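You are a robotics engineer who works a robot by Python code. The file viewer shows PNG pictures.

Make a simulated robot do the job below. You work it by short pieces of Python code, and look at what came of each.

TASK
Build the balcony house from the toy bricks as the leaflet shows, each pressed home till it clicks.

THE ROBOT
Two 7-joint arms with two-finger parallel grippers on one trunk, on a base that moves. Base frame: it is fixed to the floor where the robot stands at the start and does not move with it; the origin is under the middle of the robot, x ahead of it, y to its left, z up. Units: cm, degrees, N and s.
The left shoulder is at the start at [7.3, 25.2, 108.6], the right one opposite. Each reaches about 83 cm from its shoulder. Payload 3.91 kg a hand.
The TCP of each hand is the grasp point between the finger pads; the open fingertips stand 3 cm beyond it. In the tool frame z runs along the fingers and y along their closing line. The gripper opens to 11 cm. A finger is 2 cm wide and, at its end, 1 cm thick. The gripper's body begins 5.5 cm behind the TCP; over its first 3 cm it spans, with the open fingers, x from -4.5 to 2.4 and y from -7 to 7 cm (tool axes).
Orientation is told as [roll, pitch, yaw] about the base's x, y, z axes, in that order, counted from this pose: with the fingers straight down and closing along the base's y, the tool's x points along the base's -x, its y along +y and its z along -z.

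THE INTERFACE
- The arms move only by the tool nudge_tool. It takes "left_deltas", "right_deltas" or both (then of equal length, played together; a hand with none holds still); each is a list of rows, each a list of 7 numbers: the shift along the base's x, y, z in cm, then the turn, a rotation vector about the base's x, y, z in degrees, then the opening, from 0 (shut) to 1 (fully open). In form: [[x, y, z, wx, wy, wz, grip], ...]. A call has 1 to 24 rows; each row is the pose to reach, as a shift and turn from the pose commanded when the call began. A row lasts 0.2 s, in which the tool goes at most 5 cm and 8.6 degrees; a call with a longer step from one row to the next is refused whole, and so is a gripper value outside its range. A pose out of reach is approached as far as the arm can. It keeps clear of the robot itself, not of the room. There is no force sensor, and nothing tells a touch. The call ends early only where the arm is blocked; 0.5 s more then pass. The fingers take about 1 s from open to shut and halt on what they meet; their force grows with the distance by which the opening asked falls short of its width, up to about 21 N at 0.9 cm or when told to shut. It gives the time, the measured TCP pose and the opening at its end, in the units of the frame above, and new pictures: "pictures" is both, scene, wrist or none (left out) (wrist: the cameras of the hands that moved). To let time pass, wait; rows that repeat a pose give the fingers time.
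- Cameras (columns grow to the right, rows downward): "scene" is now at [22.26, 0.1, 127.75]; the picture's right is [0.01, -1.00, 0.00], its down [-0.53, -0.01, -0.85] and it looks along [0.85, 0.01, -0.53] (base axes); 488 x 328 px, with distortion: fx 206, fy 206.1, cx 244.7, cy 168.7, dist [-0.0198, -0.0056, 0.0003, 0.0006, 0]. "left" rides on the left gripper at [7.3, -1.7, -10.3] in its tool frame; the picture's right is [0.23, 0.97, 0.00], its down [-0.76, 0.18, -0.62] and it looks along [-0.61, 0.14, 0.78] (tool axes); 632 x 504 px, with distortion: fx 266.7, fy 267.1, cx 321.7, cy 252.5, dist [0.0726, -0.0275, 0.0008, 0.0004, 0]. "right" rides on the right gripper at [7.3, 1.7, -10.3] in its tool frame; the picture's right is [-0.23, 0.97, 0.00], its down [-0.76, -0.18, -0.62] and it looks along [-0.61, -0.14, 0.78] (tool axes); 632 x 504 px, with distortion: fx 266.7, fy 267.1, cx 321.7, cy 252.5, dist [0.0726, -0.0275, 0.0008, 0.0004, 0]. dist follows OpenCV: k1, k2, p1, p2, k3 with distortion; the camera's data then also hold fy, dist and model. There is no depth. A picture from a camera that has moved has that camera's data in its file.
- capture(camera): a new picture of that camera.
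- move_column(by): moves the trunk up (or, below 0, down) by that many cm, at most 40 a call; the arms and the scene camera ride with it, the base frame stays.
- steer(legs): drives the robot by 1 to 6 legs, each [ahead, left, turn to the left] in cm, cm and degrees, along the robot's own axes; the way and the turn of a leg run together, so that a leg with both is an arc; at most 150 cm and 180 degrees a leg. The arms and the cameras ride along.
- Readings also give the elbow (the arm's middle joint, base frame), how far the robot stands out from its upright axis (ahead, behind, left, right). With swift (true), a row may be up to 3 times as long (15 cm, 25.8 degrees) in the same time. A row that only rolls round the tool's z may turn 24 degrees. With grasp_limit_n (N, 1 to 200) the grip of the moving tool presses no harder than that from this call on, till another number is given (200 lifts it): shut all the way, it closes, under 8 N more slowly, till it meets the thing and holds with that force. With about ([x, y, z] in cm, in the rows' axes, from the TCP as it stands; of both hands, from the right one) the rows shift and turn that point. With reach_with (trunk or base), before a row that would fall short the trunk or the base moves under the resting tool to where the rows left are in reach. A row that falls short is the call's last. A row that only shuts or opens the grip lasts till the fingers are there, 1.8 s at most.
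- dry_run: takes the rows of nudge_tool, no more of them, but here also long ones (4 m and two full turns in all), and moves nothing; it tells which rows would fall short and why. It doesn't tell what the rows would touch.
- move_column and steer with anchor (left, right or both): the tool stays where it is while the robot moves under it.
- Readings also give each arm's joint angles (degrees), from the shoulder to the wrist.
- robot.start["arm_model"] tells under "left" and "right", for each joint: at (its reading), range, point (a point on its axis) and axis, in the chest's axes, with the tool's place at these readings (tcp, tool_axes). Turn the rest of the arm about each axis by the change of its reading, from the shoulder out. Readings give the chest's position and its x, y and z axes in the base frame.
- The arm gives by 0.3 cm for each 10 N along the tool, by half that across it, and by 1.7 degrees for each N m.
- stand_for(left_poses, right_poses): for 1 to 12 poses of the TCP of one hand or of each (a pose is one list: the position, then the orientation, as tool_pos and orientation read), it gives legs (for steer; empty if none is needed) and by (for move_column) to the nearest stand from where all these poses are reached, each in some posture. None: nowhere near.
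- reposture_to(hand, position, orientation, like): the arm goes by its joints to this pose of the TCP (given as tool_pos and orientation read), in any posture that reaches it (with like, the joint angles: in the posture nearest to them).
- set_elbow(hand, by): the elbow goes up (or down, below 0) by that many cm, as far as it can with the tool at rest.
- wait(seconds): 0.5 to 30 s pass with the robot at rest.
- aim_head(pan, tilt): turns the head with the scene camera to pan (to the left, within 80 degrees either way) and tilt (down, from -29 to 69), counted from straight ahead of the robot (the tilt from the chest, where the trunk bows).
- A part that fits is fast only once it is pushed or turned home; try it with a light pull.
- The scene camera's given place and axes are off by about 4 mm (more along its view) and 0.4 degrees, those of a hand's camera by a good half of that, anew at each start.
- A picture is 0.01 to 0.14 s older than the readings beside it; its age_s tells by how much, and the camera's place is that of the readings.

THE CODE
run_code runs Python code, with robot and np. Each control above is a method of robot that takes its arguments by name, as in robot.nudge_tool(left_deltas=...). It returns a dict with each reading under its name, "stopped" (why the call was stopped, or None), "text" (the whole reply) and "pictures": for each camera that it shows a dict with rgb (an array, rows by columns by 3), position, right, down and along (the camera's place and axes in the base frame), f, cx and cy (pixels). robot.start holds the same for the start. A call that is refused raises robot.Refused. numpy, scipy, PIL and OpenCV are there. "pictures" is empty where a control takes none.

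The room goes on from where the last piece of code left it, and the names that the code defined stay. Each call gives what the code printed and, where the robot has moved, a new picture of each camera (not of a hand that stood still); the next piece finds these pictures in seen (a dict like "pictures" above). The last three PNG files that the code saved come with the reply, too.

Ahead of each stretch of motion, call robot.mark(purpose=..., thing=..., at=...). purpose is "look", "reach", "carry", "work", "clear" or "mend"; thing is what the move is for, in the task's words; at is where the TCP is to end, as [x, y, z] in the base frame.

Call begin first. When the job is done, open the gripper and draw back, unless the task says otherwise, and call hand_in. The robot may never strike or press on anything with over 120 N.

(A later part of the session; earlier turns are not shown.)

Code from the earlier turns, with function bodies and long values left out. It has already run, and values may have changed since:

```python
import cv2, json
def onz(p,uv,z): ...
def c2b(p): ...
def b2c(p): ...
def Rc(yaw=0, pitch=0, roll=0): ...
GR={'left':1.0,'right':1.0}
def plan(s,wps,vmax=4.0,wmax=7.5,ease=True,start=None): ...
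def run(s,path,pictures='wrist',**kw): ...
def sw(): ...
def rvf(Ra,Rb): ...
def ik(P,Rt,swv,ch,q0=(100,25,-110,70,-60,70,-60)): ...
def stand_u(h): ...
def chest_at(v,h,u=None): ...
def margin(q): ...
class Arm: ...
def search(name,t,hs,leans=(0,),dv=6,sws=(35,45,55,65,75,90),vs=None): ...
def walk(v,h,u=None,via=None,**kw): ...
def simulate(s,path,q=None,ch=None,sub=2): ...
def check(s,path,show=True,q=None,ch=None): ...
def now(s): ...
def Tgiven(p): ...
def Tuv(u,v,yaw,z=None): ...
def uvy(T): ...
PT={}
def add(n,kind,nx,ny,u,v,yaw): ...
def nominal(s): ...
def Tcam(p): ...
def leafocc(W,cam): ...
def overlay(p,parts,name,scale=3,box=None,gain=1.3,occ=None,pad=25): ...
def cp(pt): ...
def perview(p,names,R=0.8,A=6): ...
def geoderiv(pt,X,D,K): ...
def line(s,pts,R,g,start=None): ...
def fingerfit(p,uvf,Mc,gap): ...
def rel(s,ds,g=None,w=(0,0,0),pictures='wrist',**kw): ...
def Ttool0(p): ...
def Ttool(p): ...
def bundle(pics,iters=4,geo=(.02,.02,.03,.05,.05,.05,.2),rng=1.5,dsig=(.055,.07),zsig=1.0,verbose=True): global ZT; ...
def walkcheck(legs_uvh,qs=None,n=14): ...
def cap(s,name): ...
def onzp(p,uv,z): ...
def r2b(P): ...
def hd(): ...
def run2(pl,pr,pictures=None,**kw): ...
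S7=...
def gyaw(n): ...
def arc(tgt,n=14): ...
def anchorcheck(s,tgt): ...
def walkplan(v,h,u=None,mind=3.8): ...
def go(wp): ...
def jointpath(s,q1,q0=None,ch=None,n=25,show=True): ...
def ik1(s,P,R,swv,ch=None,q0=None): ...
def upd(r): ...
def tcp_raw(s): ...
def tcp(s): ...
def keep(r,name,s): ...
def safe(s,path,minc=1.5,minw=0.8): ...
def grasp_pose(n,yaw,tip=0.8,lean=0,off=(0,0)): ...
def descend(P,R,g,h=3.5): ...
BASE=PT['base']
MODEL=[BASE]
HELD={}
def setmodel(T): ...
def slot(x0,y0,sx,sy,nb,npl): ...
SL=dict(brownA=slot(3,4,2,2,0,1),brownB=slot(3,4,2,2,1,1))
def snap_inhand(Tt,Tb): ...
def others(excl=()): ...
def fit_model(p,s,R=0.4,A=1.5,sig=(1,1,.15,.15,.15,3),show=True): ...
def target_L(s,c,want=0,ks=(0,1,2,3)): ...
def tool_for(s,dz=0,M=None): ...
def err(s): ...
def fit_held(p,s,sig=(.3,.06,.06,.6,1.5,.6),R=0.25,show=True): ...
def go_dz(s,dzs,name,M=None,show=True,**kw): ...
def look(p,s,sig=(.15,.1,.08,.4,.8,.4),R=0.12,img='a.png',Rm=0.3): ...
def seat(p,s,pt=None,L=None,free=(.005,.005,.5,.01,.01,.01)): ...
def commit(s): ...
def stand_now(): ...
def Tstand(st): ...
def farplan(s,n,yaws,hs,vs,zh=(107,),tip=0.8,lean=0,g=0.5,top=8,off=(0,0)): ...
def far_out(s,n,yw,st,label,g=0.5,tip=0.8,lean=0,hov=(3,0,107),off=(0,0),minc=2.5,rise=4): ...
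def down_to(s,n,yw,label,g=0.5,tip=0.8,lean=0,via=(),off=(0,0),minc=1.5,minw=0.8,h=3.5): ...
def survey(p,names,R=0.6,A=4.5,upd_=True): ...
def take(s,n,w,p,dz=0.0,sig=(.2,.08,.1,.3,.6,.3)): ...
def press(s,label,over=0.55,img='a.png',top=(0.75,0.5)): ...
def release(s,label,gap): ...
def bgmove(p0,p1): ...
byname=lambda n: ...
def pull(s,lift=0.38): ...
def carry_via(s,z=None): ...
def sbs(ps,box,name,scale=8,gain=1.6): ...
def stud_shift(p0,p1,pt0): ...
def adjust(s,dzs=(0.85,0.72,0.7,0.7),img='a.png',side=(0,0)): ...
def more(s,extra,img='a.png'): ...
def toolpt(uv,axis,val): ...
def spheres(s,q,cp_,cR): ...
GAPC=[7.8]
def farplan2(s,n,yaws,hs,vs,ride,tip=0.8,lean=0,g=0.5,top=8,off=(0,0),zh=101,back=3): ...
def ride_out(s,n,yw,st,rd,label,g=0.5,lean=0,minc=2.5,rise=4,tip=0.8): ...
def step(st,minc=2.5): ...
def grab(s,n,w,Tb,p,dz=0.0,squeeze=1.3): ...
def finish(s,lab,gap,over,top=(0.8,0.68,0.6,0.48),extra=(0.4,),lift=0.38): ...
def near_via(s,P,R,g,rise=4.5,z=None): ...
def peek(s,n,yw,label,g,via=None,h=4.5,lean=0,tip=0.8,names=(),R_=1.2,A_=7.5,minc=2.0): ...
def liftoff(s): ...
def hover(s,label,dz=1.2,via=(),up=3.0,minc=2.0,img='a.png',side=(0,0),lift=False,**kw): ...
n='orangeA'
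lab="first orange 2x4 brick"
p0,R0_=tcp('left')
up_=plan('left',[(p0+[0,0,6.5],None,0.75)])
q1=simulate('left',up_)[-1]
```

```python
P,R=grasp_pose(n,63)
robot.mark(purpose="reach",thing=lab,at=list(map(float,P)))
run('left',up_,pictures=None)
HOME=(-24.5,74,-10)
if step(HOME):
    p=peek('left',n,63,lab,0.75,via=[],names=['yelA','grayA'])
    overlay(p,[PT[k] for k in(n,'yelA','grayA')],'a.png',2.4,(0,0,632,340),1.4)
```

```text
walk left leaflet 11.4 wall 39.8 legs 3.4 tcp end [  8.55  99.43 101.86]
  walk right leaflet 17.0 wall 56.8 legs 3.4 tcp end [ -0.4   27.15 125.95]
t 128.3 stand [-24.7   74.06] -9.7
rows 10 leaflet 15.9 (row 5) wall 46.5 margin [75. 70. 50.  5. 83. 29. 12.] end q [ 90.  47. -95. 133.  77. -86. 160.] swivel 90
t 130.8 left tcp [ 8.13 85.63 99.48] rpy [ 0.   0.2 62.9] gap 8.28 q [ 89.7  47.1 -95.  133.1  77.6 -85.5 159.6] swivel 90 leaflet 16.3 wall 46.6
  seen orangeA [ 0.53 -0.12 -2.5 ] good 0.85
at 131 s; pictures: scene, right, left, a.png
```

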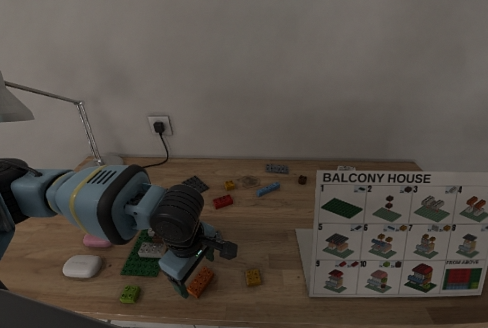

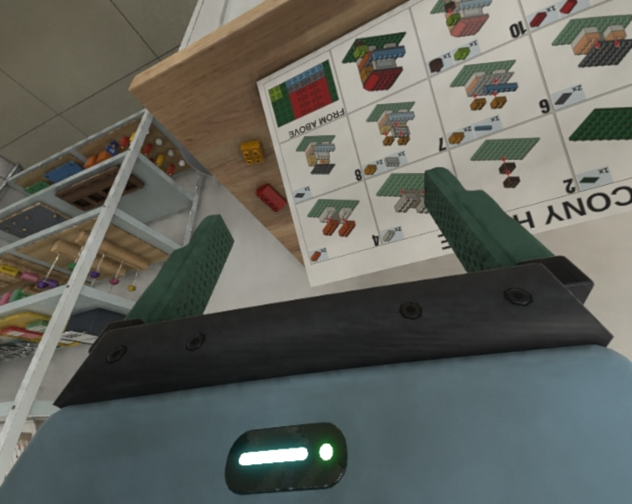

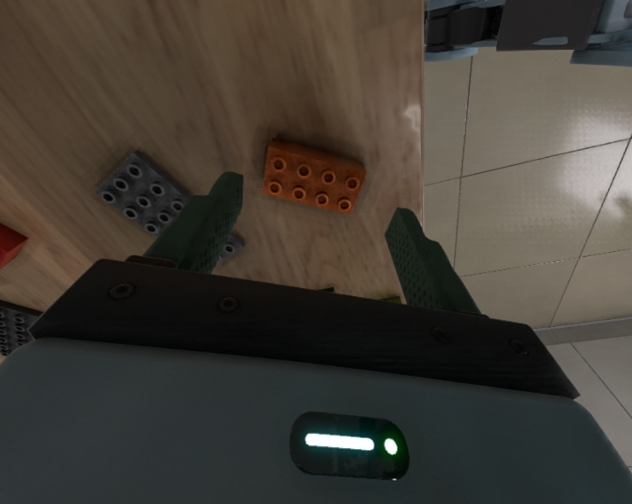

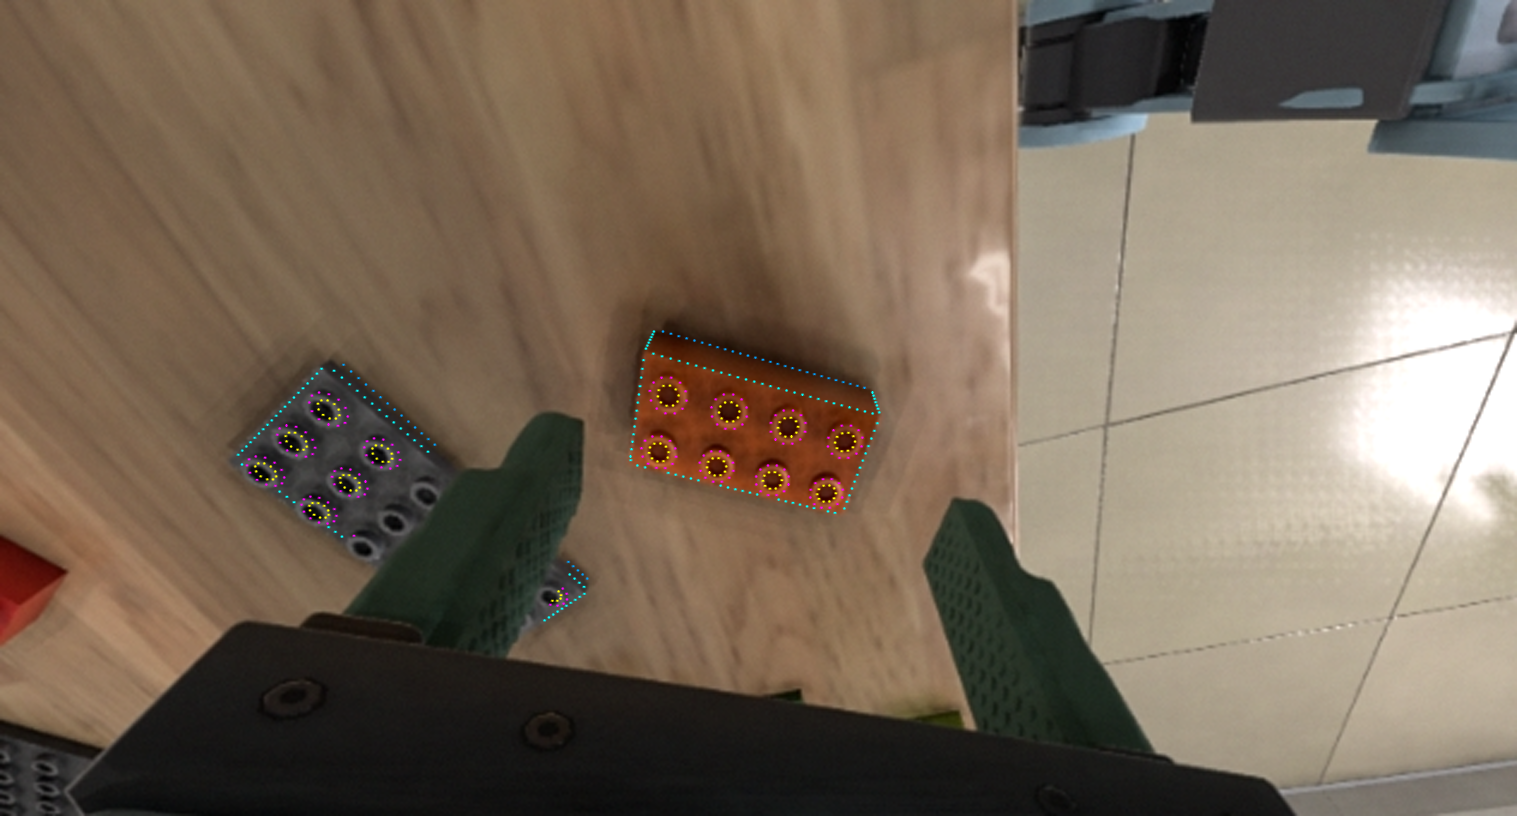

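```python
yw=gyaw(n);p=down_to('left',n,yw,lab,g=0.75,tip=0.45,h=2.8)
if p and p['good']>0.5:
    pg=take('left',n,6.37,p);HELD['left']['L']=target_L('left',SL['orangeL'],ks=(0,2))
    p=hover('left',lab,dz=1.0,via=carry_via('left',z=103.5),up=3.5,side=(-0.35,0),lift=True)
```

```text
rows 3 leaflet 16.3 (row 2) wall 46.3 margin [82. 69. 48. 12. 89. 31. 15.] end q [ 85.  46. -99. 129.  70. -82. 156.] swivel 89
t 131.7 left tcp [ 8.72 85.76 94.21] rpy [ 0.2 -0.1 60.8] gap 8.28 q [ 84.   46.2 -98.6 128.9  69.9 -82.  155.7] swivel 90 leaflet 16.4 wall 46.4
 pre orangeA [ 8.54 85.49 90.95 60.52] was [ 8.53 85.58 60.5 ] good 0.70 in tool [ 0.23 -0.05  3.22]
 gap 6.29
 held orangeA shift [ 0.06 -0.02 -0.03 -0.   -0.11 -0.03] sd [0.03 0.01 0.05 0.27 0.49 0.24] good 0.69 rms 0.46 in tool [ 0.17 -0.02  3.25]
rows 18 leaflet 15.8 (row 5) wall 32.9 margin [74. 69. 49. 12. 78. 28. 16.] end q [ 91.  62. -96. 107.  83. -79.  54.] swivel 85
t 136.6 left tcp [ 22.91 100.29  97.76] rpy [-0.3 -0.1 -0.6] gap 6.29 q [ 91.7  62.6 -96.3 106.9  83.2 -78.7  54.6] swivel 85 leaflet 16.4 wall 33.4
 held orangeA shift [ 0.03  0.01 -0.04  0.01 -0.   -0.02] sd [0.03 0.01 0.05 0.27 0.47 0.24] good 0.71 rms 0.49 in tool [ 0.14 -0.01  3.29]
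 model [ 17.59 102.06  91.05   0.02  -0.02 179.46] n 850 good 0.74 rms 0.50
 err [-0.28  0.16  1.01  0.28  0.18 -0.13]
at 137 s; pictures: scene, left, a.png
```

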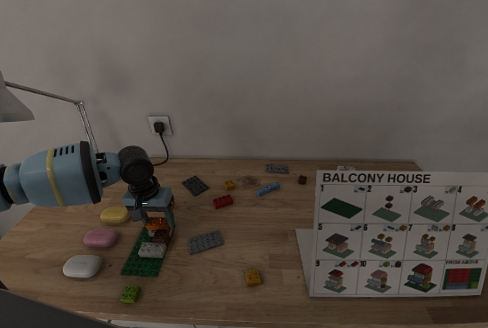

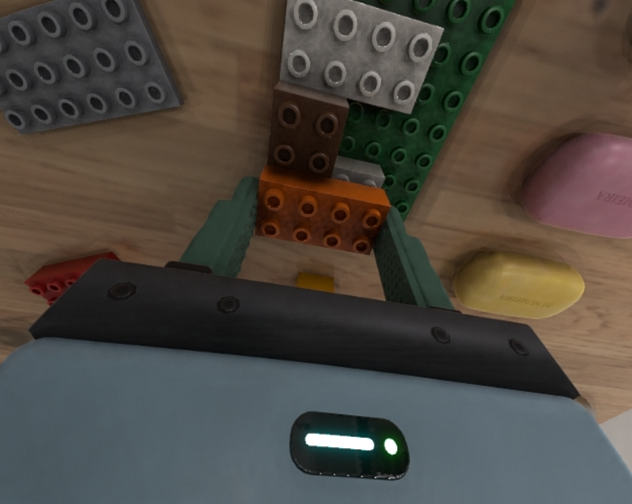

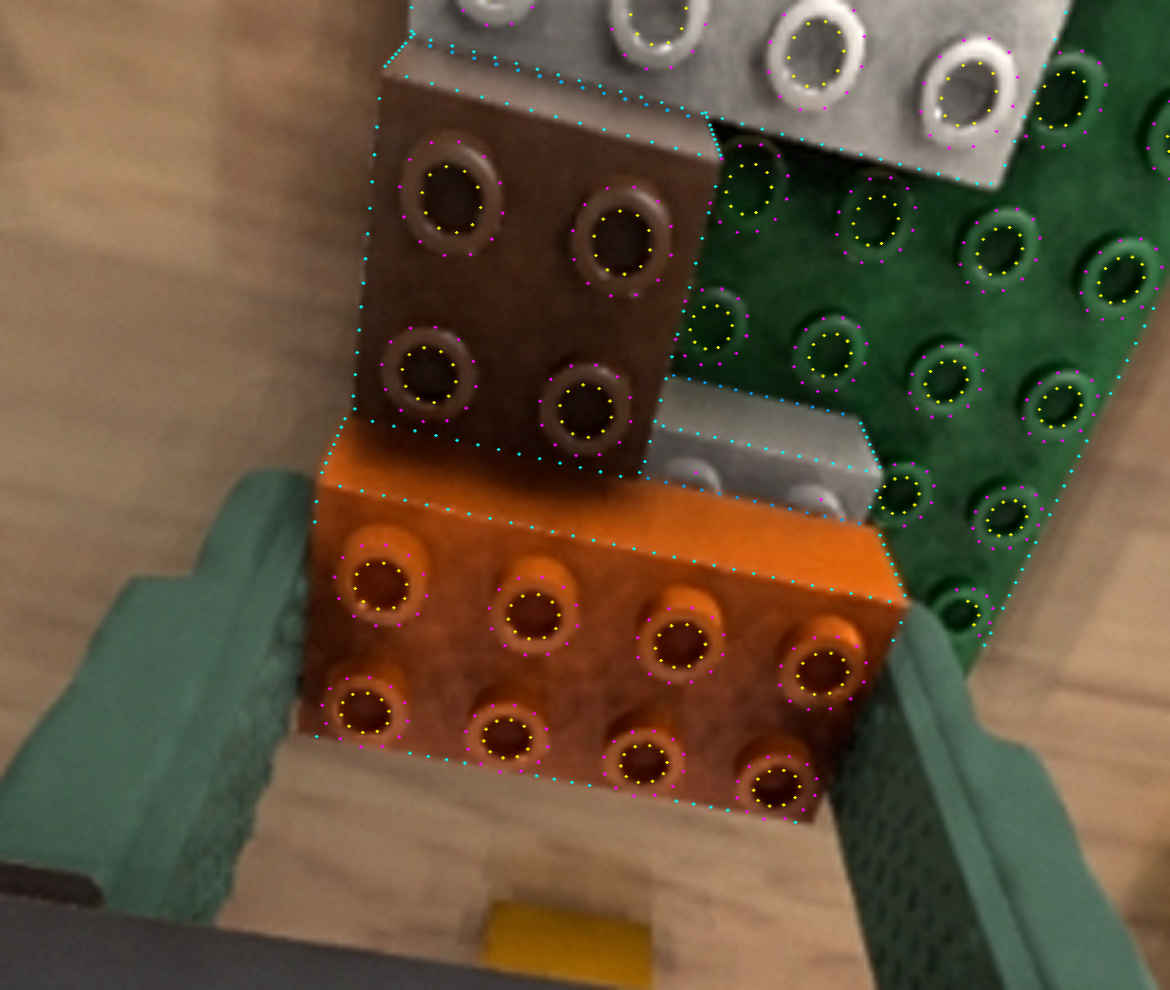

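```python
ok=finish('left',lab,8.0,1.3)
y=gyaw('orangeB');print(y)
o=farplan('left','orangeB',[y,y-180],(-40,-48,-55,-62),(46,52,58,64,70),tip=0.45,g=0.72,top=10)
```

```text
t 139.1 left tcp [ 22.63 100.23  96.65] rpy [ 0.24  0.04 -0.6 ] gap 6.32 q [ 90.3  62.  -96.4 106.2  82.3 -78.   54.5] swivel 84 leaflet 16.6 wall 33.3
 held orangeA shift [ 0.    0.    0.02  0.04 -0.24 -0.03] sd [0.03 0.02 0.05 0.35 0.67 0.27] good 0.79 rms 0.42 in tool [ 0.13 -0.01  3.27]
 model [ 17.68 101.89  91.     0.01  -0.01 179.23] n 814 good 0.70 rms 0.54
 err [-0.04 -0.01 -0.04 -0.3   0.22  0.09]
 seat z 0.005 good 0.81
 slip 0.02
 pull: hand rose 0.51, model shift in camera [ 0.01  0.01  0.04  0.15 -0.1  -0.01] good 0.71; seat z -0.008 good 0.77
 background says the hand rose 0.43
t 141.0 left tcp [ 22.7  100.4   96.73] rpy [ 0.1  0.2 -0.5] gap 7.99 q [ 90.2  62.4 -96.  106.6  82.3 -78.3  54.7] swivel 84 leaflet 16.6 wall 33.5
2.2134740266315664
min h v yaw zh | pre walk grasp wall margin | q
[[   6.8  -62.    70.  -177.8  107.     9.9    9.8    6.8    5.7   24.9   87.9   48.2  -93.4   58.7   89.8  -76.5 -105.1]
 [   6.8  -62.    70.     2.2  107.     9.9    9.8    6.8    8.8   24.7   87.5   48.2  -92.7   58.7   89.3  -76.7   75. ]
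 [   6.4  -62.    64.  -177.8  107.     7.6    7.6    6.4    6.9   24.8   88.    59.5  -95.    73.    88.9  -74.8 -102. ]
 [   6.4  -62.    64.     2.2  107.     7.6    7.6    6.4   10.5   24.6   87.5   59.6  -94.2   73.    88.6  -75.1   78. ]
 [   6.   -55.    64.  -177.8  107.    12.1    9.     6.     6.9   24.9   88.2   46.8  -93.7   63.    88.7  -76.6 -106.2]
 [   6.   -55.    64.     2.2  107.    12.1    9.     6.    10.6   24.7   87.8   46.8  -93.1   63.    88.3  -76.8   73.8]
 [   5.2  -55.    58.  -177.8  107.     9.5    7.9    5.2    7.9   24.9   88.2   57.6  -95.    75.4   87.9  -75.1 -104.4]
 [   5.2  -55.    58.     2.2  107.     9.5    7.9    5.2   12.    24.6   87.7   57.6  -94.3   75.5   87.6  -75.4   75.6]
 [   5.1  -62.    58.     2.2  107.     6.7    6.8    5.1   11.8   24.4   87.7   69.7  -96.1   83.5   88.   -73.3   78.5]
 [   5.   -48.    58.  -177.8  107.    13.9    8.     5.     8.1   25.    88.4   45.3  -94.    66.6   87.8  -76.7 -108. ]]
at 141 s; pictures: scene, left, a.png
```

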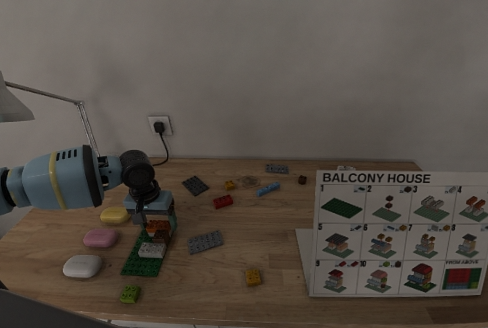

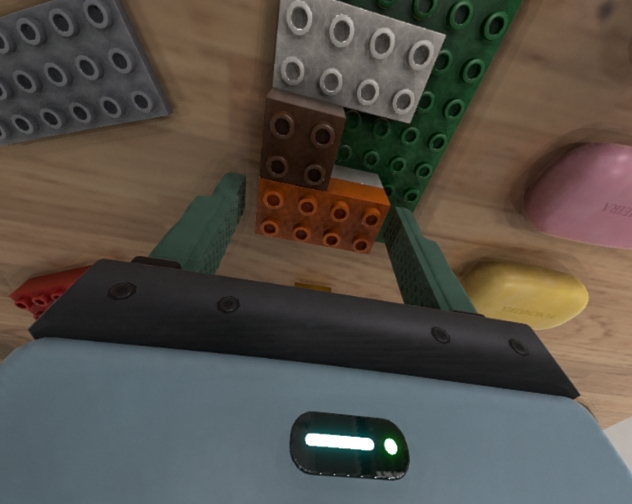

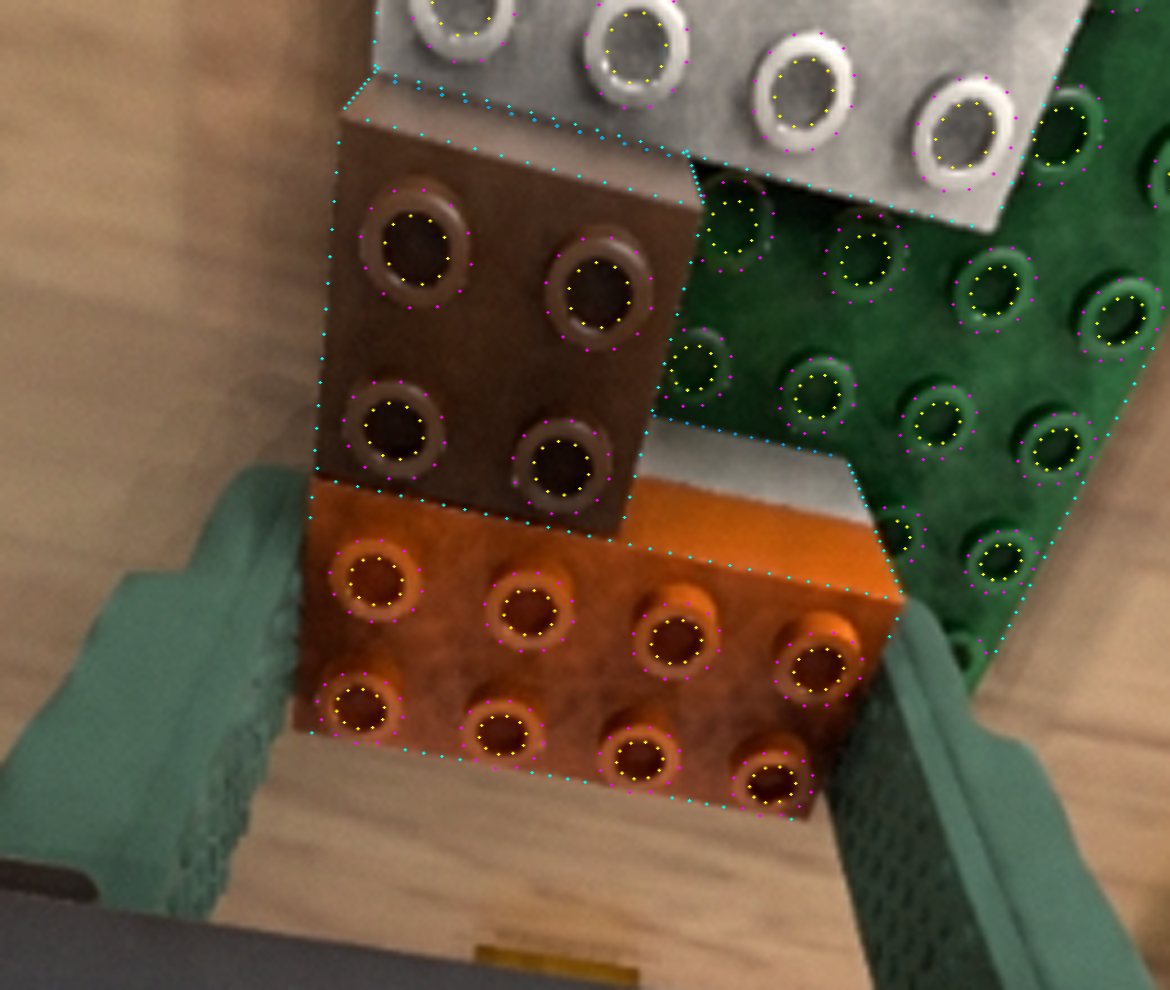

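```python
S9=seen['scene']
print('lamp rim right',b2c(onz(S9,[(34,116)],124.2)),b2c(onz(S7,[(690/3,330/3)],124.2)))
def lift_to(s,label,wps,minc=1.5,minw=0.8):
    pre=liftoff(s);path=pre+plan(s,wps,start=pre[-1][:2])
    if not safe(s,path,minc,minw): return None
    robot.mark(purpose="carry",thing=label,at=list(map(float,tool_for(s)[0])))
    r=run(s,path);now(s);p=keep(r,'c_'+HELD[s]['name'],s);i=fit_held(p,s,sig=(.1,.1,.3,.3,1.0,.3),R=0.2)
    if i['good']>0.5: HELD[s]['M']=HELD[s]['Mn'];return p
    print('held fit poor');return None
n='orangeB';lab="second orange 2x4 brick";yw=gyaw(n)
if far_out('left',n,yw,(stand_u(-62)-0.5,66,-62),lab,g=0.72,tip=0.45,hov=(0.5,0,106),rise=4.5):
    p=cap('left','hv_'+n);survey(p,[n,'window','round'])
    p=down_to('left',n,gyaw(n),lab,g=0.72,tip=0.45)
    if p and p['good']>0.5:
        pg=take('left',n,6.37,p);HELD['left']['L']=target_L('left',SL['orangeR'],ks=(0,2))
        p0=tcp('left')[0];Ph=p0.copy();Ph[2]=106
        p=lift_to('left',lab,[(Ph,None,None)])
```

```text
lamp rim right [[ 32.46 129.3  124.2 ]] [[ 32.15 130.22 124.2 ]]
rows 10 leaflet 7.8 (row 9) wall 20.8 margin [71. 82. 52. 36. 74. 26. 94.] end q [ 99.  59. -91.  72.  90. -89.  78.] swivel 89
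t 143.5 left tcp [ 34.05 112.45 105.96] rpy [-0.  -0.2 54.5] gap 7.99 q [ 99.6  59.4 -91.9  73.3  90.5 -88.8  78.3] swivel 89 leaflet 7.9 wall 21.0
  walk left leaflet 7.8 wall 9.7 legs 4.8 tcp end [ 41.59  43.24 106.13]
  walk right leaflet 19.3 wall 59.4 legs 4.8 tcp end [-46.69  18.24 126.06]
t 146.3 stand [-24.3   66.08] -62.2
t 146.3 left tcp [ 41.96  43.29 105.99] rpy [0.  0.1 2.2] gap 7.99 q [ 99.6  59.5 -91.8  73.2  90.7 -88.9  78.1] swivel 89 leaflet 9.5 wall 13.9
  seen orangeB [ 0.08 -0.08 -0.17] good 0.87
rows 4 leaflet 6.8 (row 3) wall 14.2 margin [73. 78. 52. 66. 74. 29. 94.] end q [ 88.  55. -95.  68.  89. -75.  77.] swivel 82
t 147.6 left tcp [41.35 42.75 94.32] rpy [0.  0.1 2.2] gap 7.99 q [ 87.9  55.8 -94.7  68.6  89.3 -75.1  77.5] swivel 82 leaflet 6.8 wall 14.5
 pre orangeB [41.3  42.69 90.91  1.8 ] was [41.37 42.72  2.04] good 0.74 in tool [-0.01  0.01  3.41]
 gap 6.3
 held orangeB shift [ 0.09 -0.03 -0.1  -0.01 -0.05 -0.01] sd [0.03 0.01 0.05 0.27 0.49 0.24] good 0.81 rms 0.51 in tool [-0.1  -0.03  3.51]
rows 6 leaflet 6.8 (row 0) wall 14.5 margin [71. 79. 52. 67. 73. 26. 93.] end q [ 99.  59. -92.  73.  91. -89.  79.] swivel 89
t 150.1 left tcp [ 41.58  42.81 106.02] rpy [0.  0.1 2.1] gap 6.3 q [ 97.9  58.7 -89.3  73.   89.6 -89.9  78.6] swivel 90 leaflet 9.0 wall 14.3
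 held orangeB shift [ 0.04  0.01 -0.06  0.01  0.05 -0.01] sd [0.03 0.01 0.05 0.27 0.55 0.23] good 0.81 rms 0.44 in tool [-0.14 -0.02  3.57]
at 150 s; pictures: scene, right, left
```

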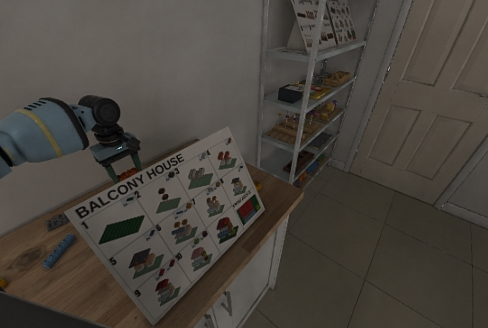

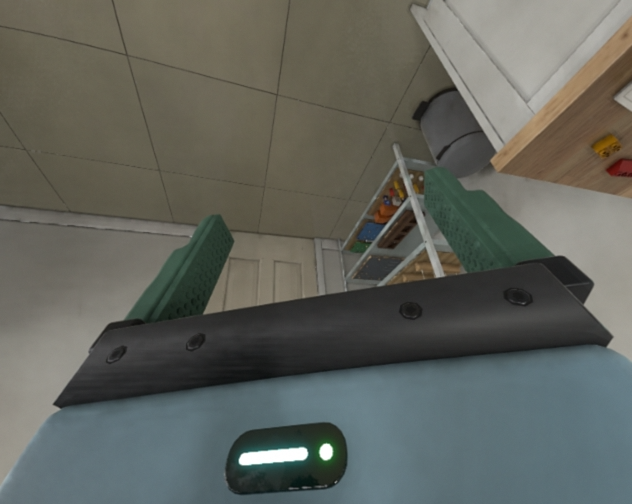

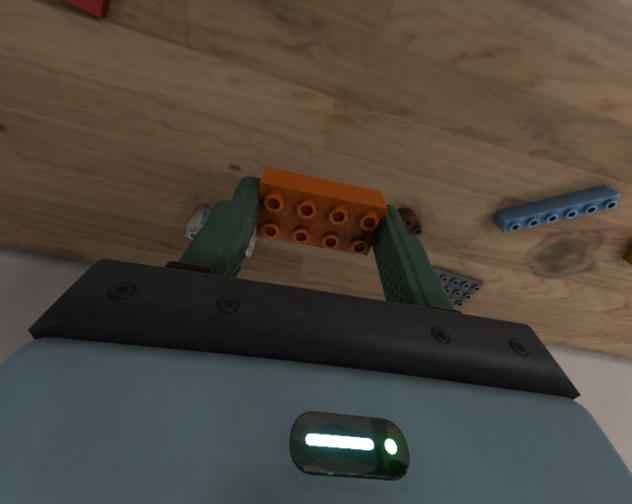

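```python
def aligned(s,side=(0,0),dz=1.0):
    e=err(s);h=HELD[s]
    ok=np.abs(e[:2]-side).max()<0.3 and abs(e[2]-dz)<0.3 and np.abs(e[3:]).max()<1.3 and LAST['held']>0.55 and LAST['model']>0.55
    if not ok: print('not aligned',e,LAST)
    return ok
LAST={}
def look(p,s,sig=(.15,.1,.08,.4,.8,.4),R=0.12,img='a.png',Rm=0.3):
    i=fit_held(p,s,sig=sig,R=R);j=fit_model(p,s,R=Rm,A=1.0);e=err(s);print(' err',e);LAST.update(held=i['good'],model=j['good'])
    if img:
        c=pcam(p,ap(inv(Tcam(p)),HELD[s]['pt']['T'][:3,3][None]))[0].astype(int)
        overlay(p,MODEL+[HELD[s]['pt']],img,3.8,(max(0,c[0]-140),max(0,c[1]-150),c[0]+140,c[1]+90),1.7)
    return e
HOME=(-23.5,74,-13)
robot.mark(purpose="carry",thing=lab,at=list(map(float,tool_for('left')[0])))
if step(HOME):
    p=hover('left',lab,dz=1.0,up=3.5,side=(0.35,0),img='b.png')
    if p and aligned('left',(0.35,0)): ok=finish('left',lab,8.0,1.3)
```

```text
walk left leaflet 8.8 wall 9.1 legs 4.3 tcp end [ 37.16 108.44 106.07]
  walk right leaflet 20.3 wall 60.5 legs 4.3 tcp end [ -1.88  25.95 125.9 ]
t 153.2 stand [-23.51  73.98] -12.7
rows 14 leaflet 9.7 (row 0) wall 20.2 margin [72. 70. 51. 14. 75. 26. 94.] end q [ 89.  76. -96. 128.  79. -79.  65.] swivel 84
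t 156.1 left tcp [ 15.49 100.39  97.88] rpy [-0.   0.3 -0.4] gap 6.3 q [ 88.1  75.6 -95.2 127.   78.7 -79.4  64.7] swivel 84 leaflet 17.9 wall 40.2
 held orangeB shift [-0.01  0.    0.02 -0.   -0.1   0.03] sd [0.03 0.01 0.05 0.27 0.44 0.23] good 0.82 rms 0.45 in tool [-0.13 -0.02  3.55]
 model [ 17.56 101.94  90.99   0.     0.01 179.09] n 753 good 0.80 rms 0.48
 err [ 0.37  0.04  0.91  0.01 -0.11  0.43]
t 158.6 left tcp [ 15.99 100.37  96.63] rpy [ 0.07  0.03 -0.8 ] gap 6.34 q [ 86.4  74.5 -95.4 125.3  77.2 -78.   64. ] swivel 84 leaflet 18.0 wall 40.1
 held orangeB shift [-0.    0.    0.25  0.    0.26  0.05] sd [0.03 0.02 0.05 0.35 0.6  0.27] good 0.79 rms 0.47 in tool [-0.13 -0.02  3.3 ]
 model [ 17.69 101.93  90.96   0.01   0.01 179.2 ] n 732 good 0.79 rms 0.50
 err [-0.05 -0.   -0.05 -0.07 -0.1   0.06]
 seat z 0.037 good 0.76
 slip 0.25
 pull: hand rose 0.51, model shift in camera [-0.02 -0.01  0.   -0.04  0.4  -0.03] good 0.75; seat z 0.059 good 0.78
 background says the hand rose 0.46
t 160.3 left tcp [ 15.94 100.32  96.76] rpy [-0.1  0.2 -0.8] gap 7.99 q [ 86.3  74.7 -95.  125.5  77.5 -78.2  63.9] swivel 84 leaflet 17.8 wall 39.8
at 160 s; pictures: scene, right, left, b.png, a.png
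```

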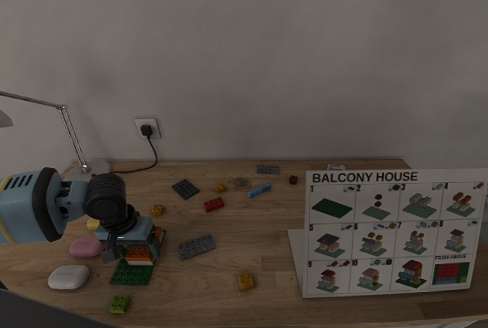

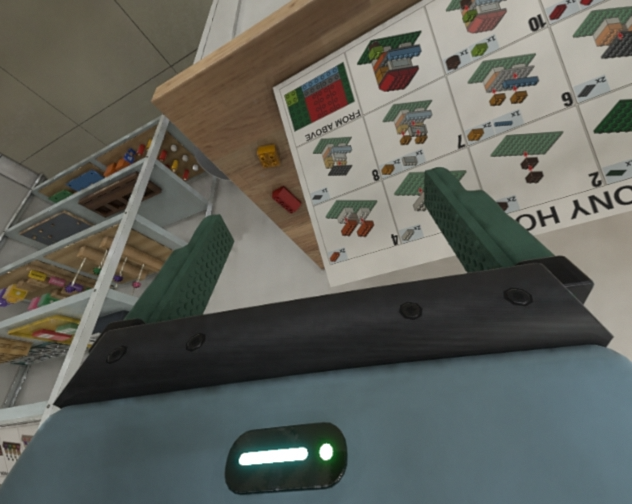

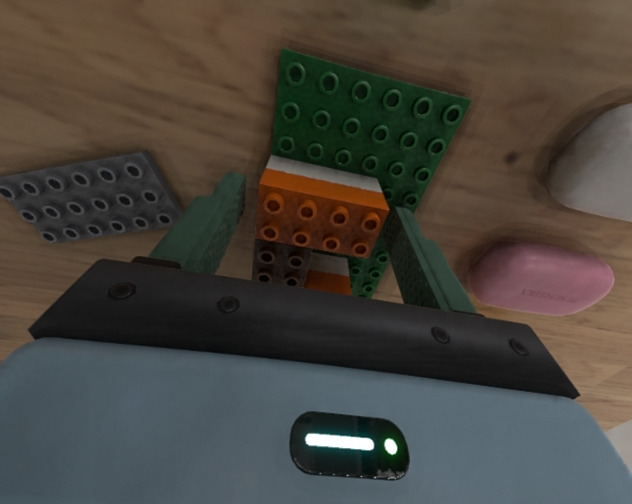

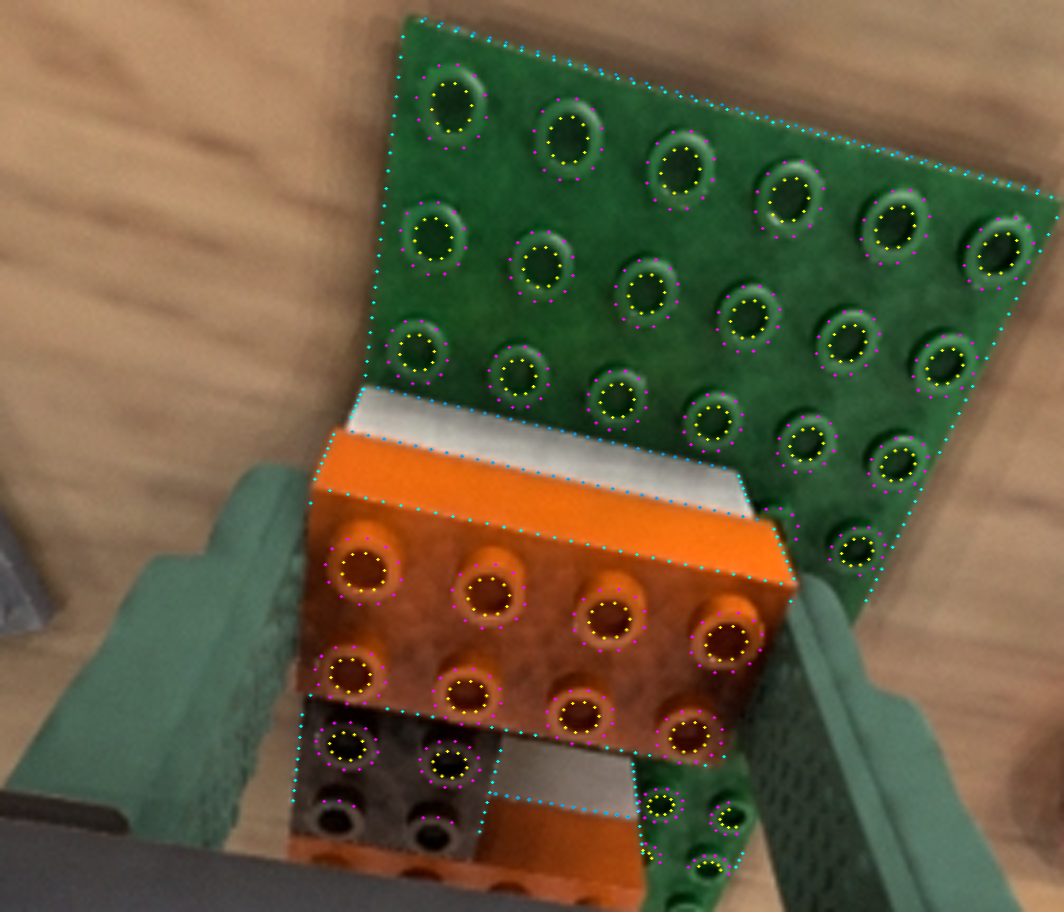

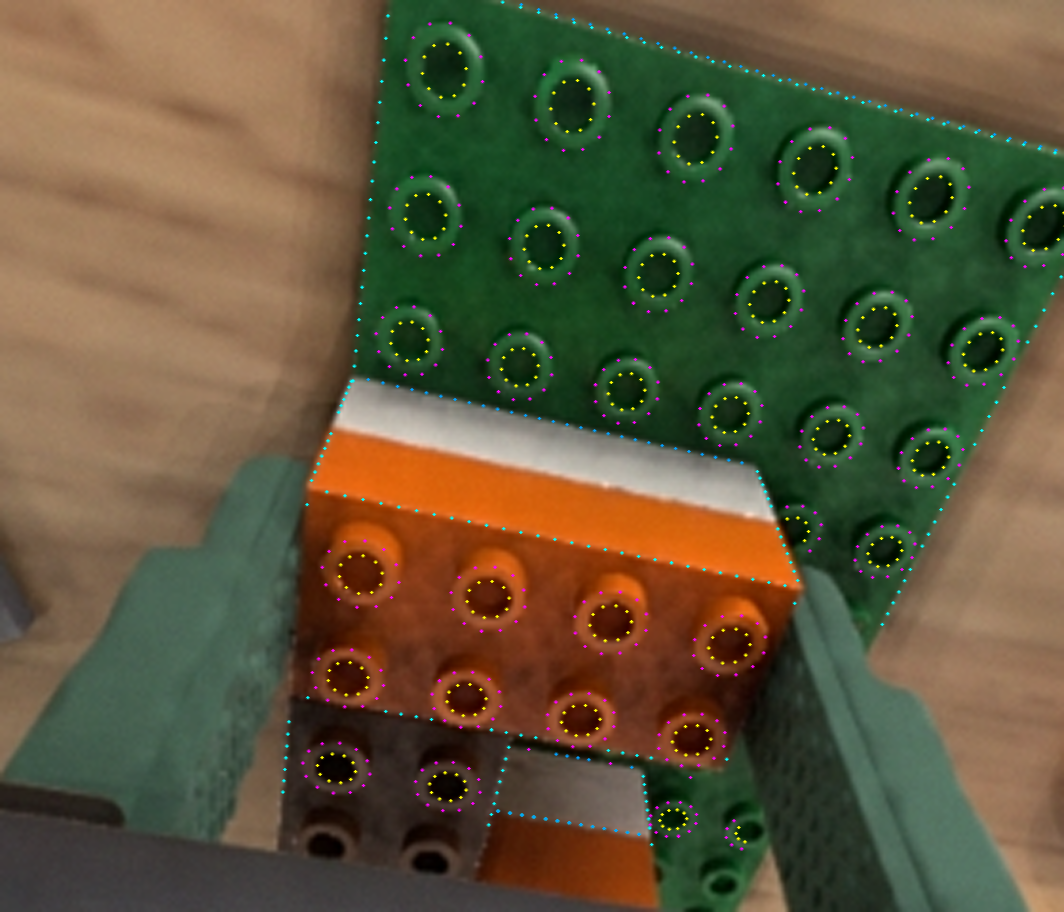

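```python
def down_plate(s,n,yw,label,g,via=(),minc=1.5,minw=0.8,off=(0,0),tip=-0.08):
    P,R=grasp_pose(n,yw,tip,0,off)
    path=plan(s,list(via)+[(P+[0,0,3.5],R,g),(P+[0,0,1.3],R,g)])+[(P+[0,0,z],R,g) for z in(0.55,0.15,0,0)]
    if not safe(s,path,minc,minw): return None
    robot.mark(purpose="reach",thing=label,at=list(map(float,P)))
    r=run(s,path);now(s);p=keep(r,'pre_'+n,s)
    pt=cp(PT[n]);Tc=Tcam(p);Tt=Ttool(p);M,sc=coarse(p,Tc,Tt,[pt],[pt],None,0.5,3,st=0.06);pt['T']=M@pt['T']
    i=refine(p,Tc,Tt,[pt],[pt],None,[1,1,.3,.2,.2,10],pxs=1.5)
    print(' pre',n,uvy(pt['T'])[[0,1,2,5]],'was',uvy(PT[n]['T'])[[0,1,5]],'good %.2f'%i['good'],'in tool',(inv(Tt)@pt['T'])[:3,3])
    p['Tb']=pt['T'];p['good']=i['good'];return p
GAPC[0]=11
n='grayA';lab="first grey 3x6 plate";yw=gyaw(n);print(yw)
P,R=grasp_pose(n,yw,0)
p=down_plate('left',n,yw,lab,1.0,via=near_via('left',P,R,1.0,rise=4.0))
```

```text
21.716778127615076
rows 11 leaflet 14.5 (row 3) wall 36.0 margin [78. 71. 52. 17. 80. 29. 72.] end q [ 84.  49. -95. 112.  75. -80. 100.] swivel 88
t 162.6 left tcp [19.77 86.73 94.08] rpy [-0.2  0.  21.4] gap 10.96 q [ 85.5  48.8 -95.7 112.4  75.7 -78.9  99.3] swivel 88 leaflet 15.8 wall 35.9
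 pre grayA [19.74 86.54 91.01 21.68] was [19.8  86.6  21.72] good 0.90 in tool [ 0.09 -0.09  3.02]
at 163 s; pictures: scene, left
```

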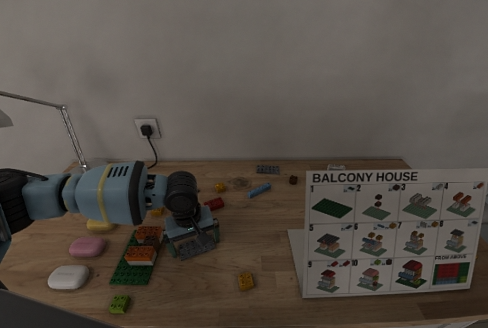

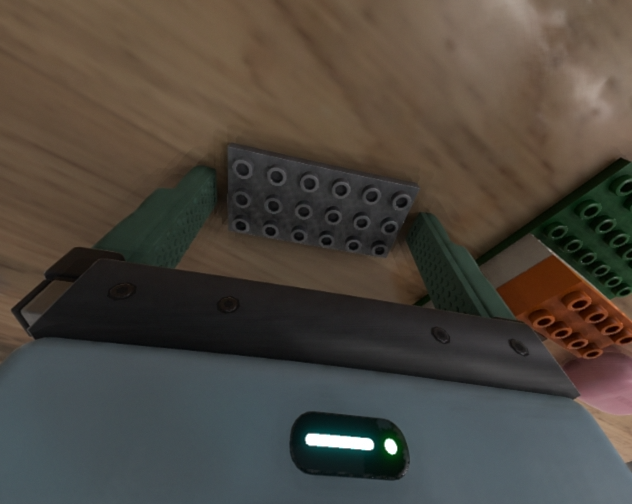

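```python
pg=take('left',n,9.57,p,dz=0.0);HELD['left']['L']=target_L('left',SL['grayL'],ks=(0,2))
p0,R0_=tcp('left');P,R=tool_for('left',1.0)
via=[(p0+[0,0,6.0],None,None),(p0*0.6+P*0.4+[0,0,5.8],None,None)]
p=hover('left',lab,dz=1.0,via=[(p0+[0,0,6.5],None,None)],up=2.5,lift=True,img='b.png')
```

```text
gap 9.49
 held grayA shift [ 0.09 -0.02  0.02 -0.05 -0.05  0.1 ] sd [0.02 0.01 0.03 0.25 0.44 0.16] good 0.91 rms 0.38 in tool [-0.01 -0.02  3.  ]
rows 14 leaflet 14.4 (row 4) wall 34.6 margin [77. 72. 51. 26. 79. 29. 72.] end q [ 91.  72. -94. 115.  83. -81.  55.] swivel 85
t 166.5 left tcp [ 21.75 101.84  99.2 ] rpy [ 0.4 -0.1 -0.9] gap 9.49 q [ 89.   71.5 -91.6 114.4  82.4 -81.8  55.2] swivel 86 leaflet 15.6 wall 34.3
 held grayA shift [ 0.   -0.   -0.    0.01 -0.08 -0.05] sd [0.02 0.01 0.03 0.24 0.4  0.16] good 0.84 rms 0.44 in tool [-0.01 -0.03  3.01]
 model [ 17.57 101.87  91.01   0.02  -0.04 179.14] n 853 good 0.76 rms 0.50
 err [-0.13  0.03  0.83 -0.43  0.22  0.04]
at 167 s; pictures: scene, left, b.png
```

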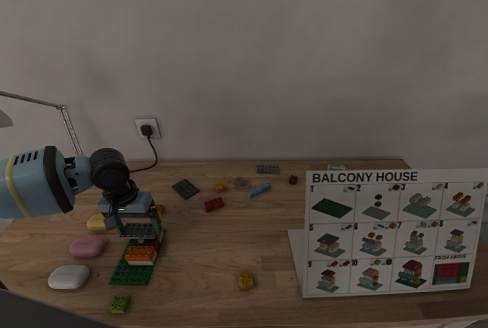

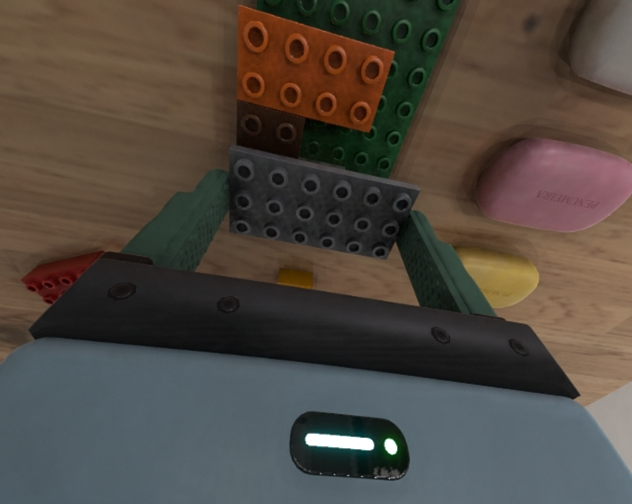

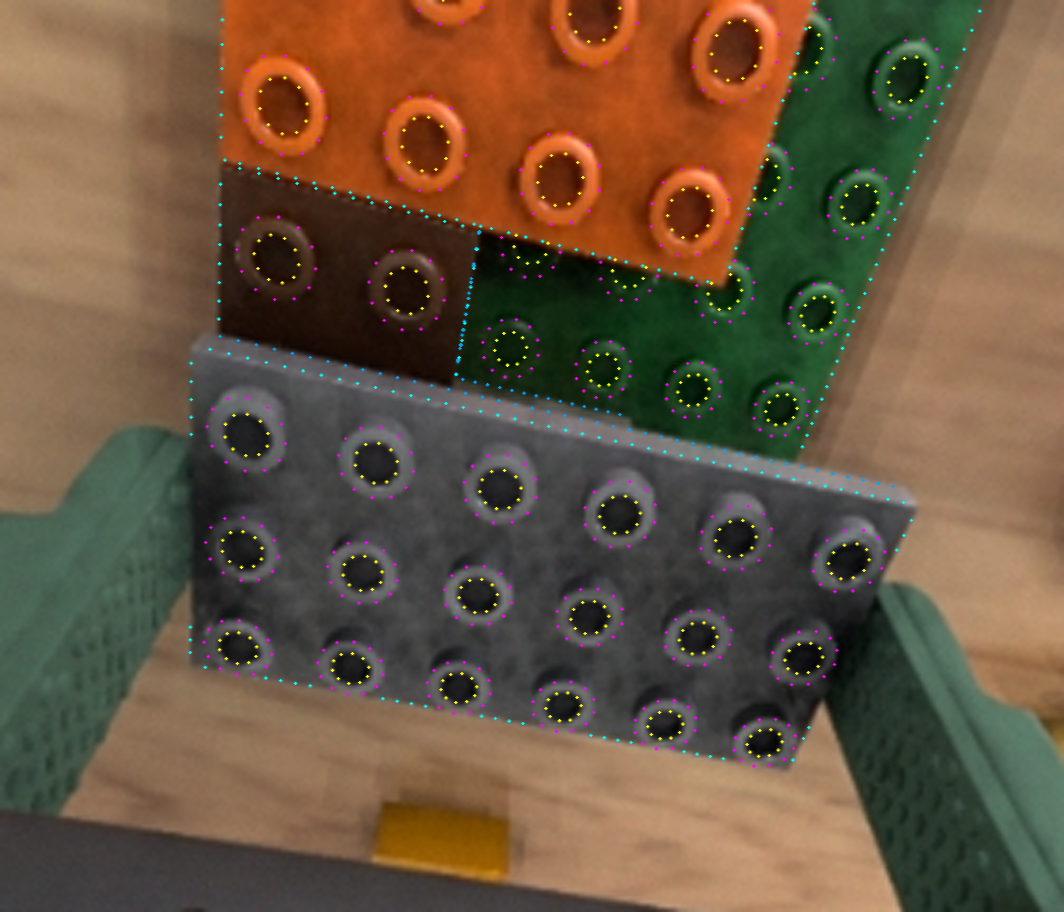

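```python
ok=press('left',lab,over=1.3,top=(0.68,0.58,0.48));print(ok,HELD['left']['slip'])
```

```text
t 168.8 left tcp [ 21.5  101.86  98.38] rpy [-0.77 -0.04 -0.75] gap 9.49 q [ 87.4  71.8 -91.5 113.7  82.4 -79.7  54.4] swivel 86 leaflet 15.7 wall 34.5
 held grayA shift [ 0.02  0.02  0.13 -0.51 -0.55  0.34] sd [0.02 0.01 0.04 0.33 0.59 0.2 ] good 0.69 rms 0.55 in tool [-0.03 -0.01  2.87]
 model [ 17.48 101.85  91.03   0.02  -0.01 179.22] n 819 good 0.75 rms 0.51
 err [-0.05 -0.    0.13  1.31  0.75  0.43]
 seat z 0.198 good 0.42
False 0.13289759980142435
at 169 s; pictures: scene, left, a.png
```

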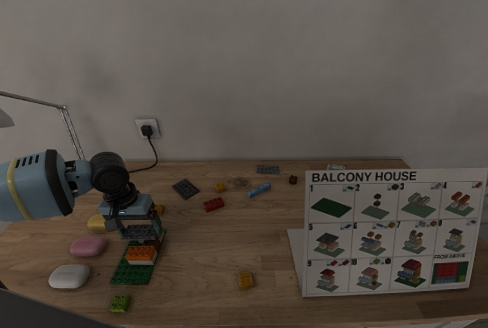

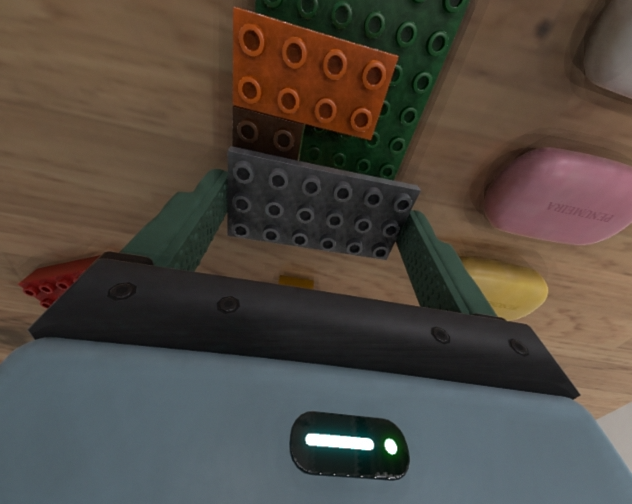

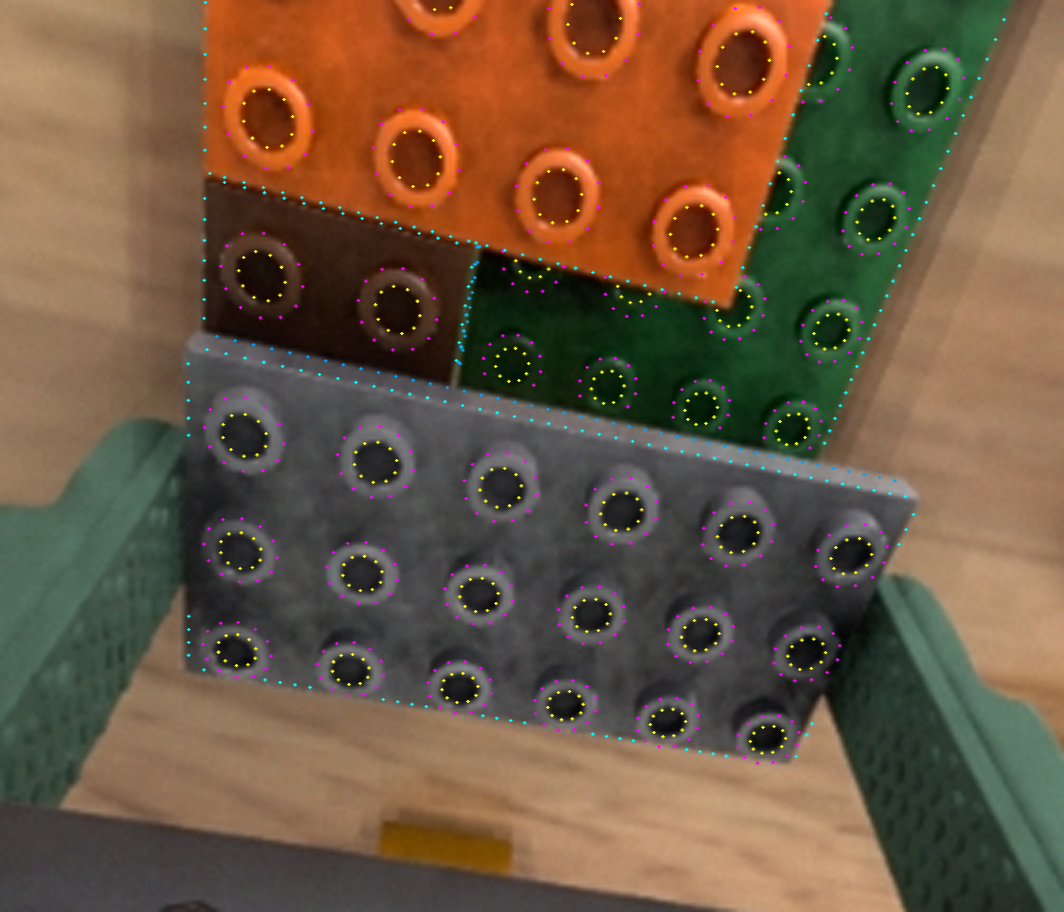

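```python
def partfit(p,pt,sig=(.03,.03,.5,3,3,.3),show=True,L=None):
    L=pt['L'] if L is None else L;q=cp(pt);q['held']=False;F=BASE['T']@T4(np.eye(3),L[:3,3]);best=None
    for z0 in(0,0.22):
        F1=F@T4(np.eye(3),[0,0,z0]);q['T']=F1@T4(L[:3,:3],np.zeros(3))
        i=refine(p,Tcam(p),Ttool(p),[q],[m for m in MODEL if m['name']!=pt['name']]+[q],None,sig,frame=F1,prior=F,rngs=(3,2,1.5,1.2),pxs=1.5)
        if i and (best is None or i['good']>best['good']+0.02): best=i;best['T']=q['T'].copy()
    if show and best: print(' part',pt['name'],'offset',best['x'],'sd',best['sd'][2:5],'n',best['n'],'good %.2f'%best['good'])
    return best
def model_pose(x,y,ztip,yaw=0):
    """tool pose with the fingertips at stud coordinates x,y and ztip cm over the counter"""
    e=uvy(BASE['T']);Tb=Tuv(e[0],e[1],e[5]);P=ap(Tb,np.array([[(x-5)*1.6,(y-3)*1.6,ztip+3]]))[0]
    return P,Rc((e[5]-180+yaw+180)%360-180)
def topfit(p,s,pt):
    Tt=Ttool(p);Tc=Tcam(p);e=uvy(BASE['T']);T0=Tuv(e[0],e[1],e[5]);setmodel(T0);occ=MODEL+[pt]
    M,sc=coarse(p,Tc,Tt,MODEL,occ,None,0.4,1.0,st=0.06,sa=0.5,frame=T0);setmodel(M@T0);pt['T']=BASE['T']@pt['L']
    i=refine(p,Tc,Tt,MODEL,occ,None,(1,1,.15,.15,.15,3),frame=M@T0,prior=M@T0,rngs=(2,1.5,1.2),pxs=2.5);pt['T']=BASE['T']@pt['L']
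    tip=ap(inv(BASE['T'])@Tt,np.array([[0,0,3.]]))[0]
    print(' model',uvy(BASE['T'])[[0,1,2,5]],'good %.2f'%i['good'],'tips at stud x,y',tip[:2]/1.6+[5,3],'height %.2f'%tip[2])
    return partfit(p,pt),tip
def let_go_and_poise(s,label,gap_open,xy,gap=2.2,clear=0.9):
    h=HELD[s];up=-h['cmd']-max(0,h['slip'])+max(h['seat'],0);g=GR[s]
    robot.mark(purpose="work",thing=label,at=list(map(float,tcp(s)[0])))
    upd(robot.nudge_tool(**{s+'_deltas':[[0,0,up*0.6,0,0,0,g],[0,0,up,0,0,0,g],[0,0,up,0,0,0,gap_open/11]]}));GR[s]=gap_open/11
    pt=HELD.pop(s)['pt'];pt['L']=h['L'];pt['held']=False;pt['grp']='m'
    zt=h['L'][2,3]+hgt(pt)+G['SH'];P,R=model_pose(xy[0],xy[1],zt+clear);p0,R0_=tcp(s);Pu=p0.copy();Pu[2]=P[2]+0.2
    path=[((p0+Pu)/2,R0_,GR[s]),(Pu,R0_,GR[s])]
    for a in(.25,.5,.75,1): path.append((Pu+(P-Pu)*a,R,GR[s]+(gap/11-GR[s])*a))
    path.append((P,R,gap/11))
    r=run(s,path);now(s);p=keep(r,'top_'+pt['name'],s);i,tip=topfit(p,s,pt);return pt,zt,p,i,tip
PEND,zt,p,i,tip=let_go_and_poise('left',lab,11,(2.35,4.5))
overlay(p,MODEL+[dict(PEND,T=i['T'])],'a.png',3.8,(180,20,460,280),1.7)
```

```text
t 171.3 left tcp [ 21.75  99.36 100.09] rpy [ 0.1  0.1 -0.9] gap 2.19 q [ 91.9  68.8 -93.  115.3  83.6 -82.6  58.6] swivel 86 leaflet 15.9 wall 34.4
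 model [ 17.5  101.71  91.03 179.18] good 0.74 tips at stud x,y [2.37 4.43] height 6.02
 part grayA offset [-0.01  0.01  0.21  2.94  0.57 -0.04] sd [0.04 0.46 0.69] n 391 good 0.82
at 171 s; pictures: scene, left, a.png
```

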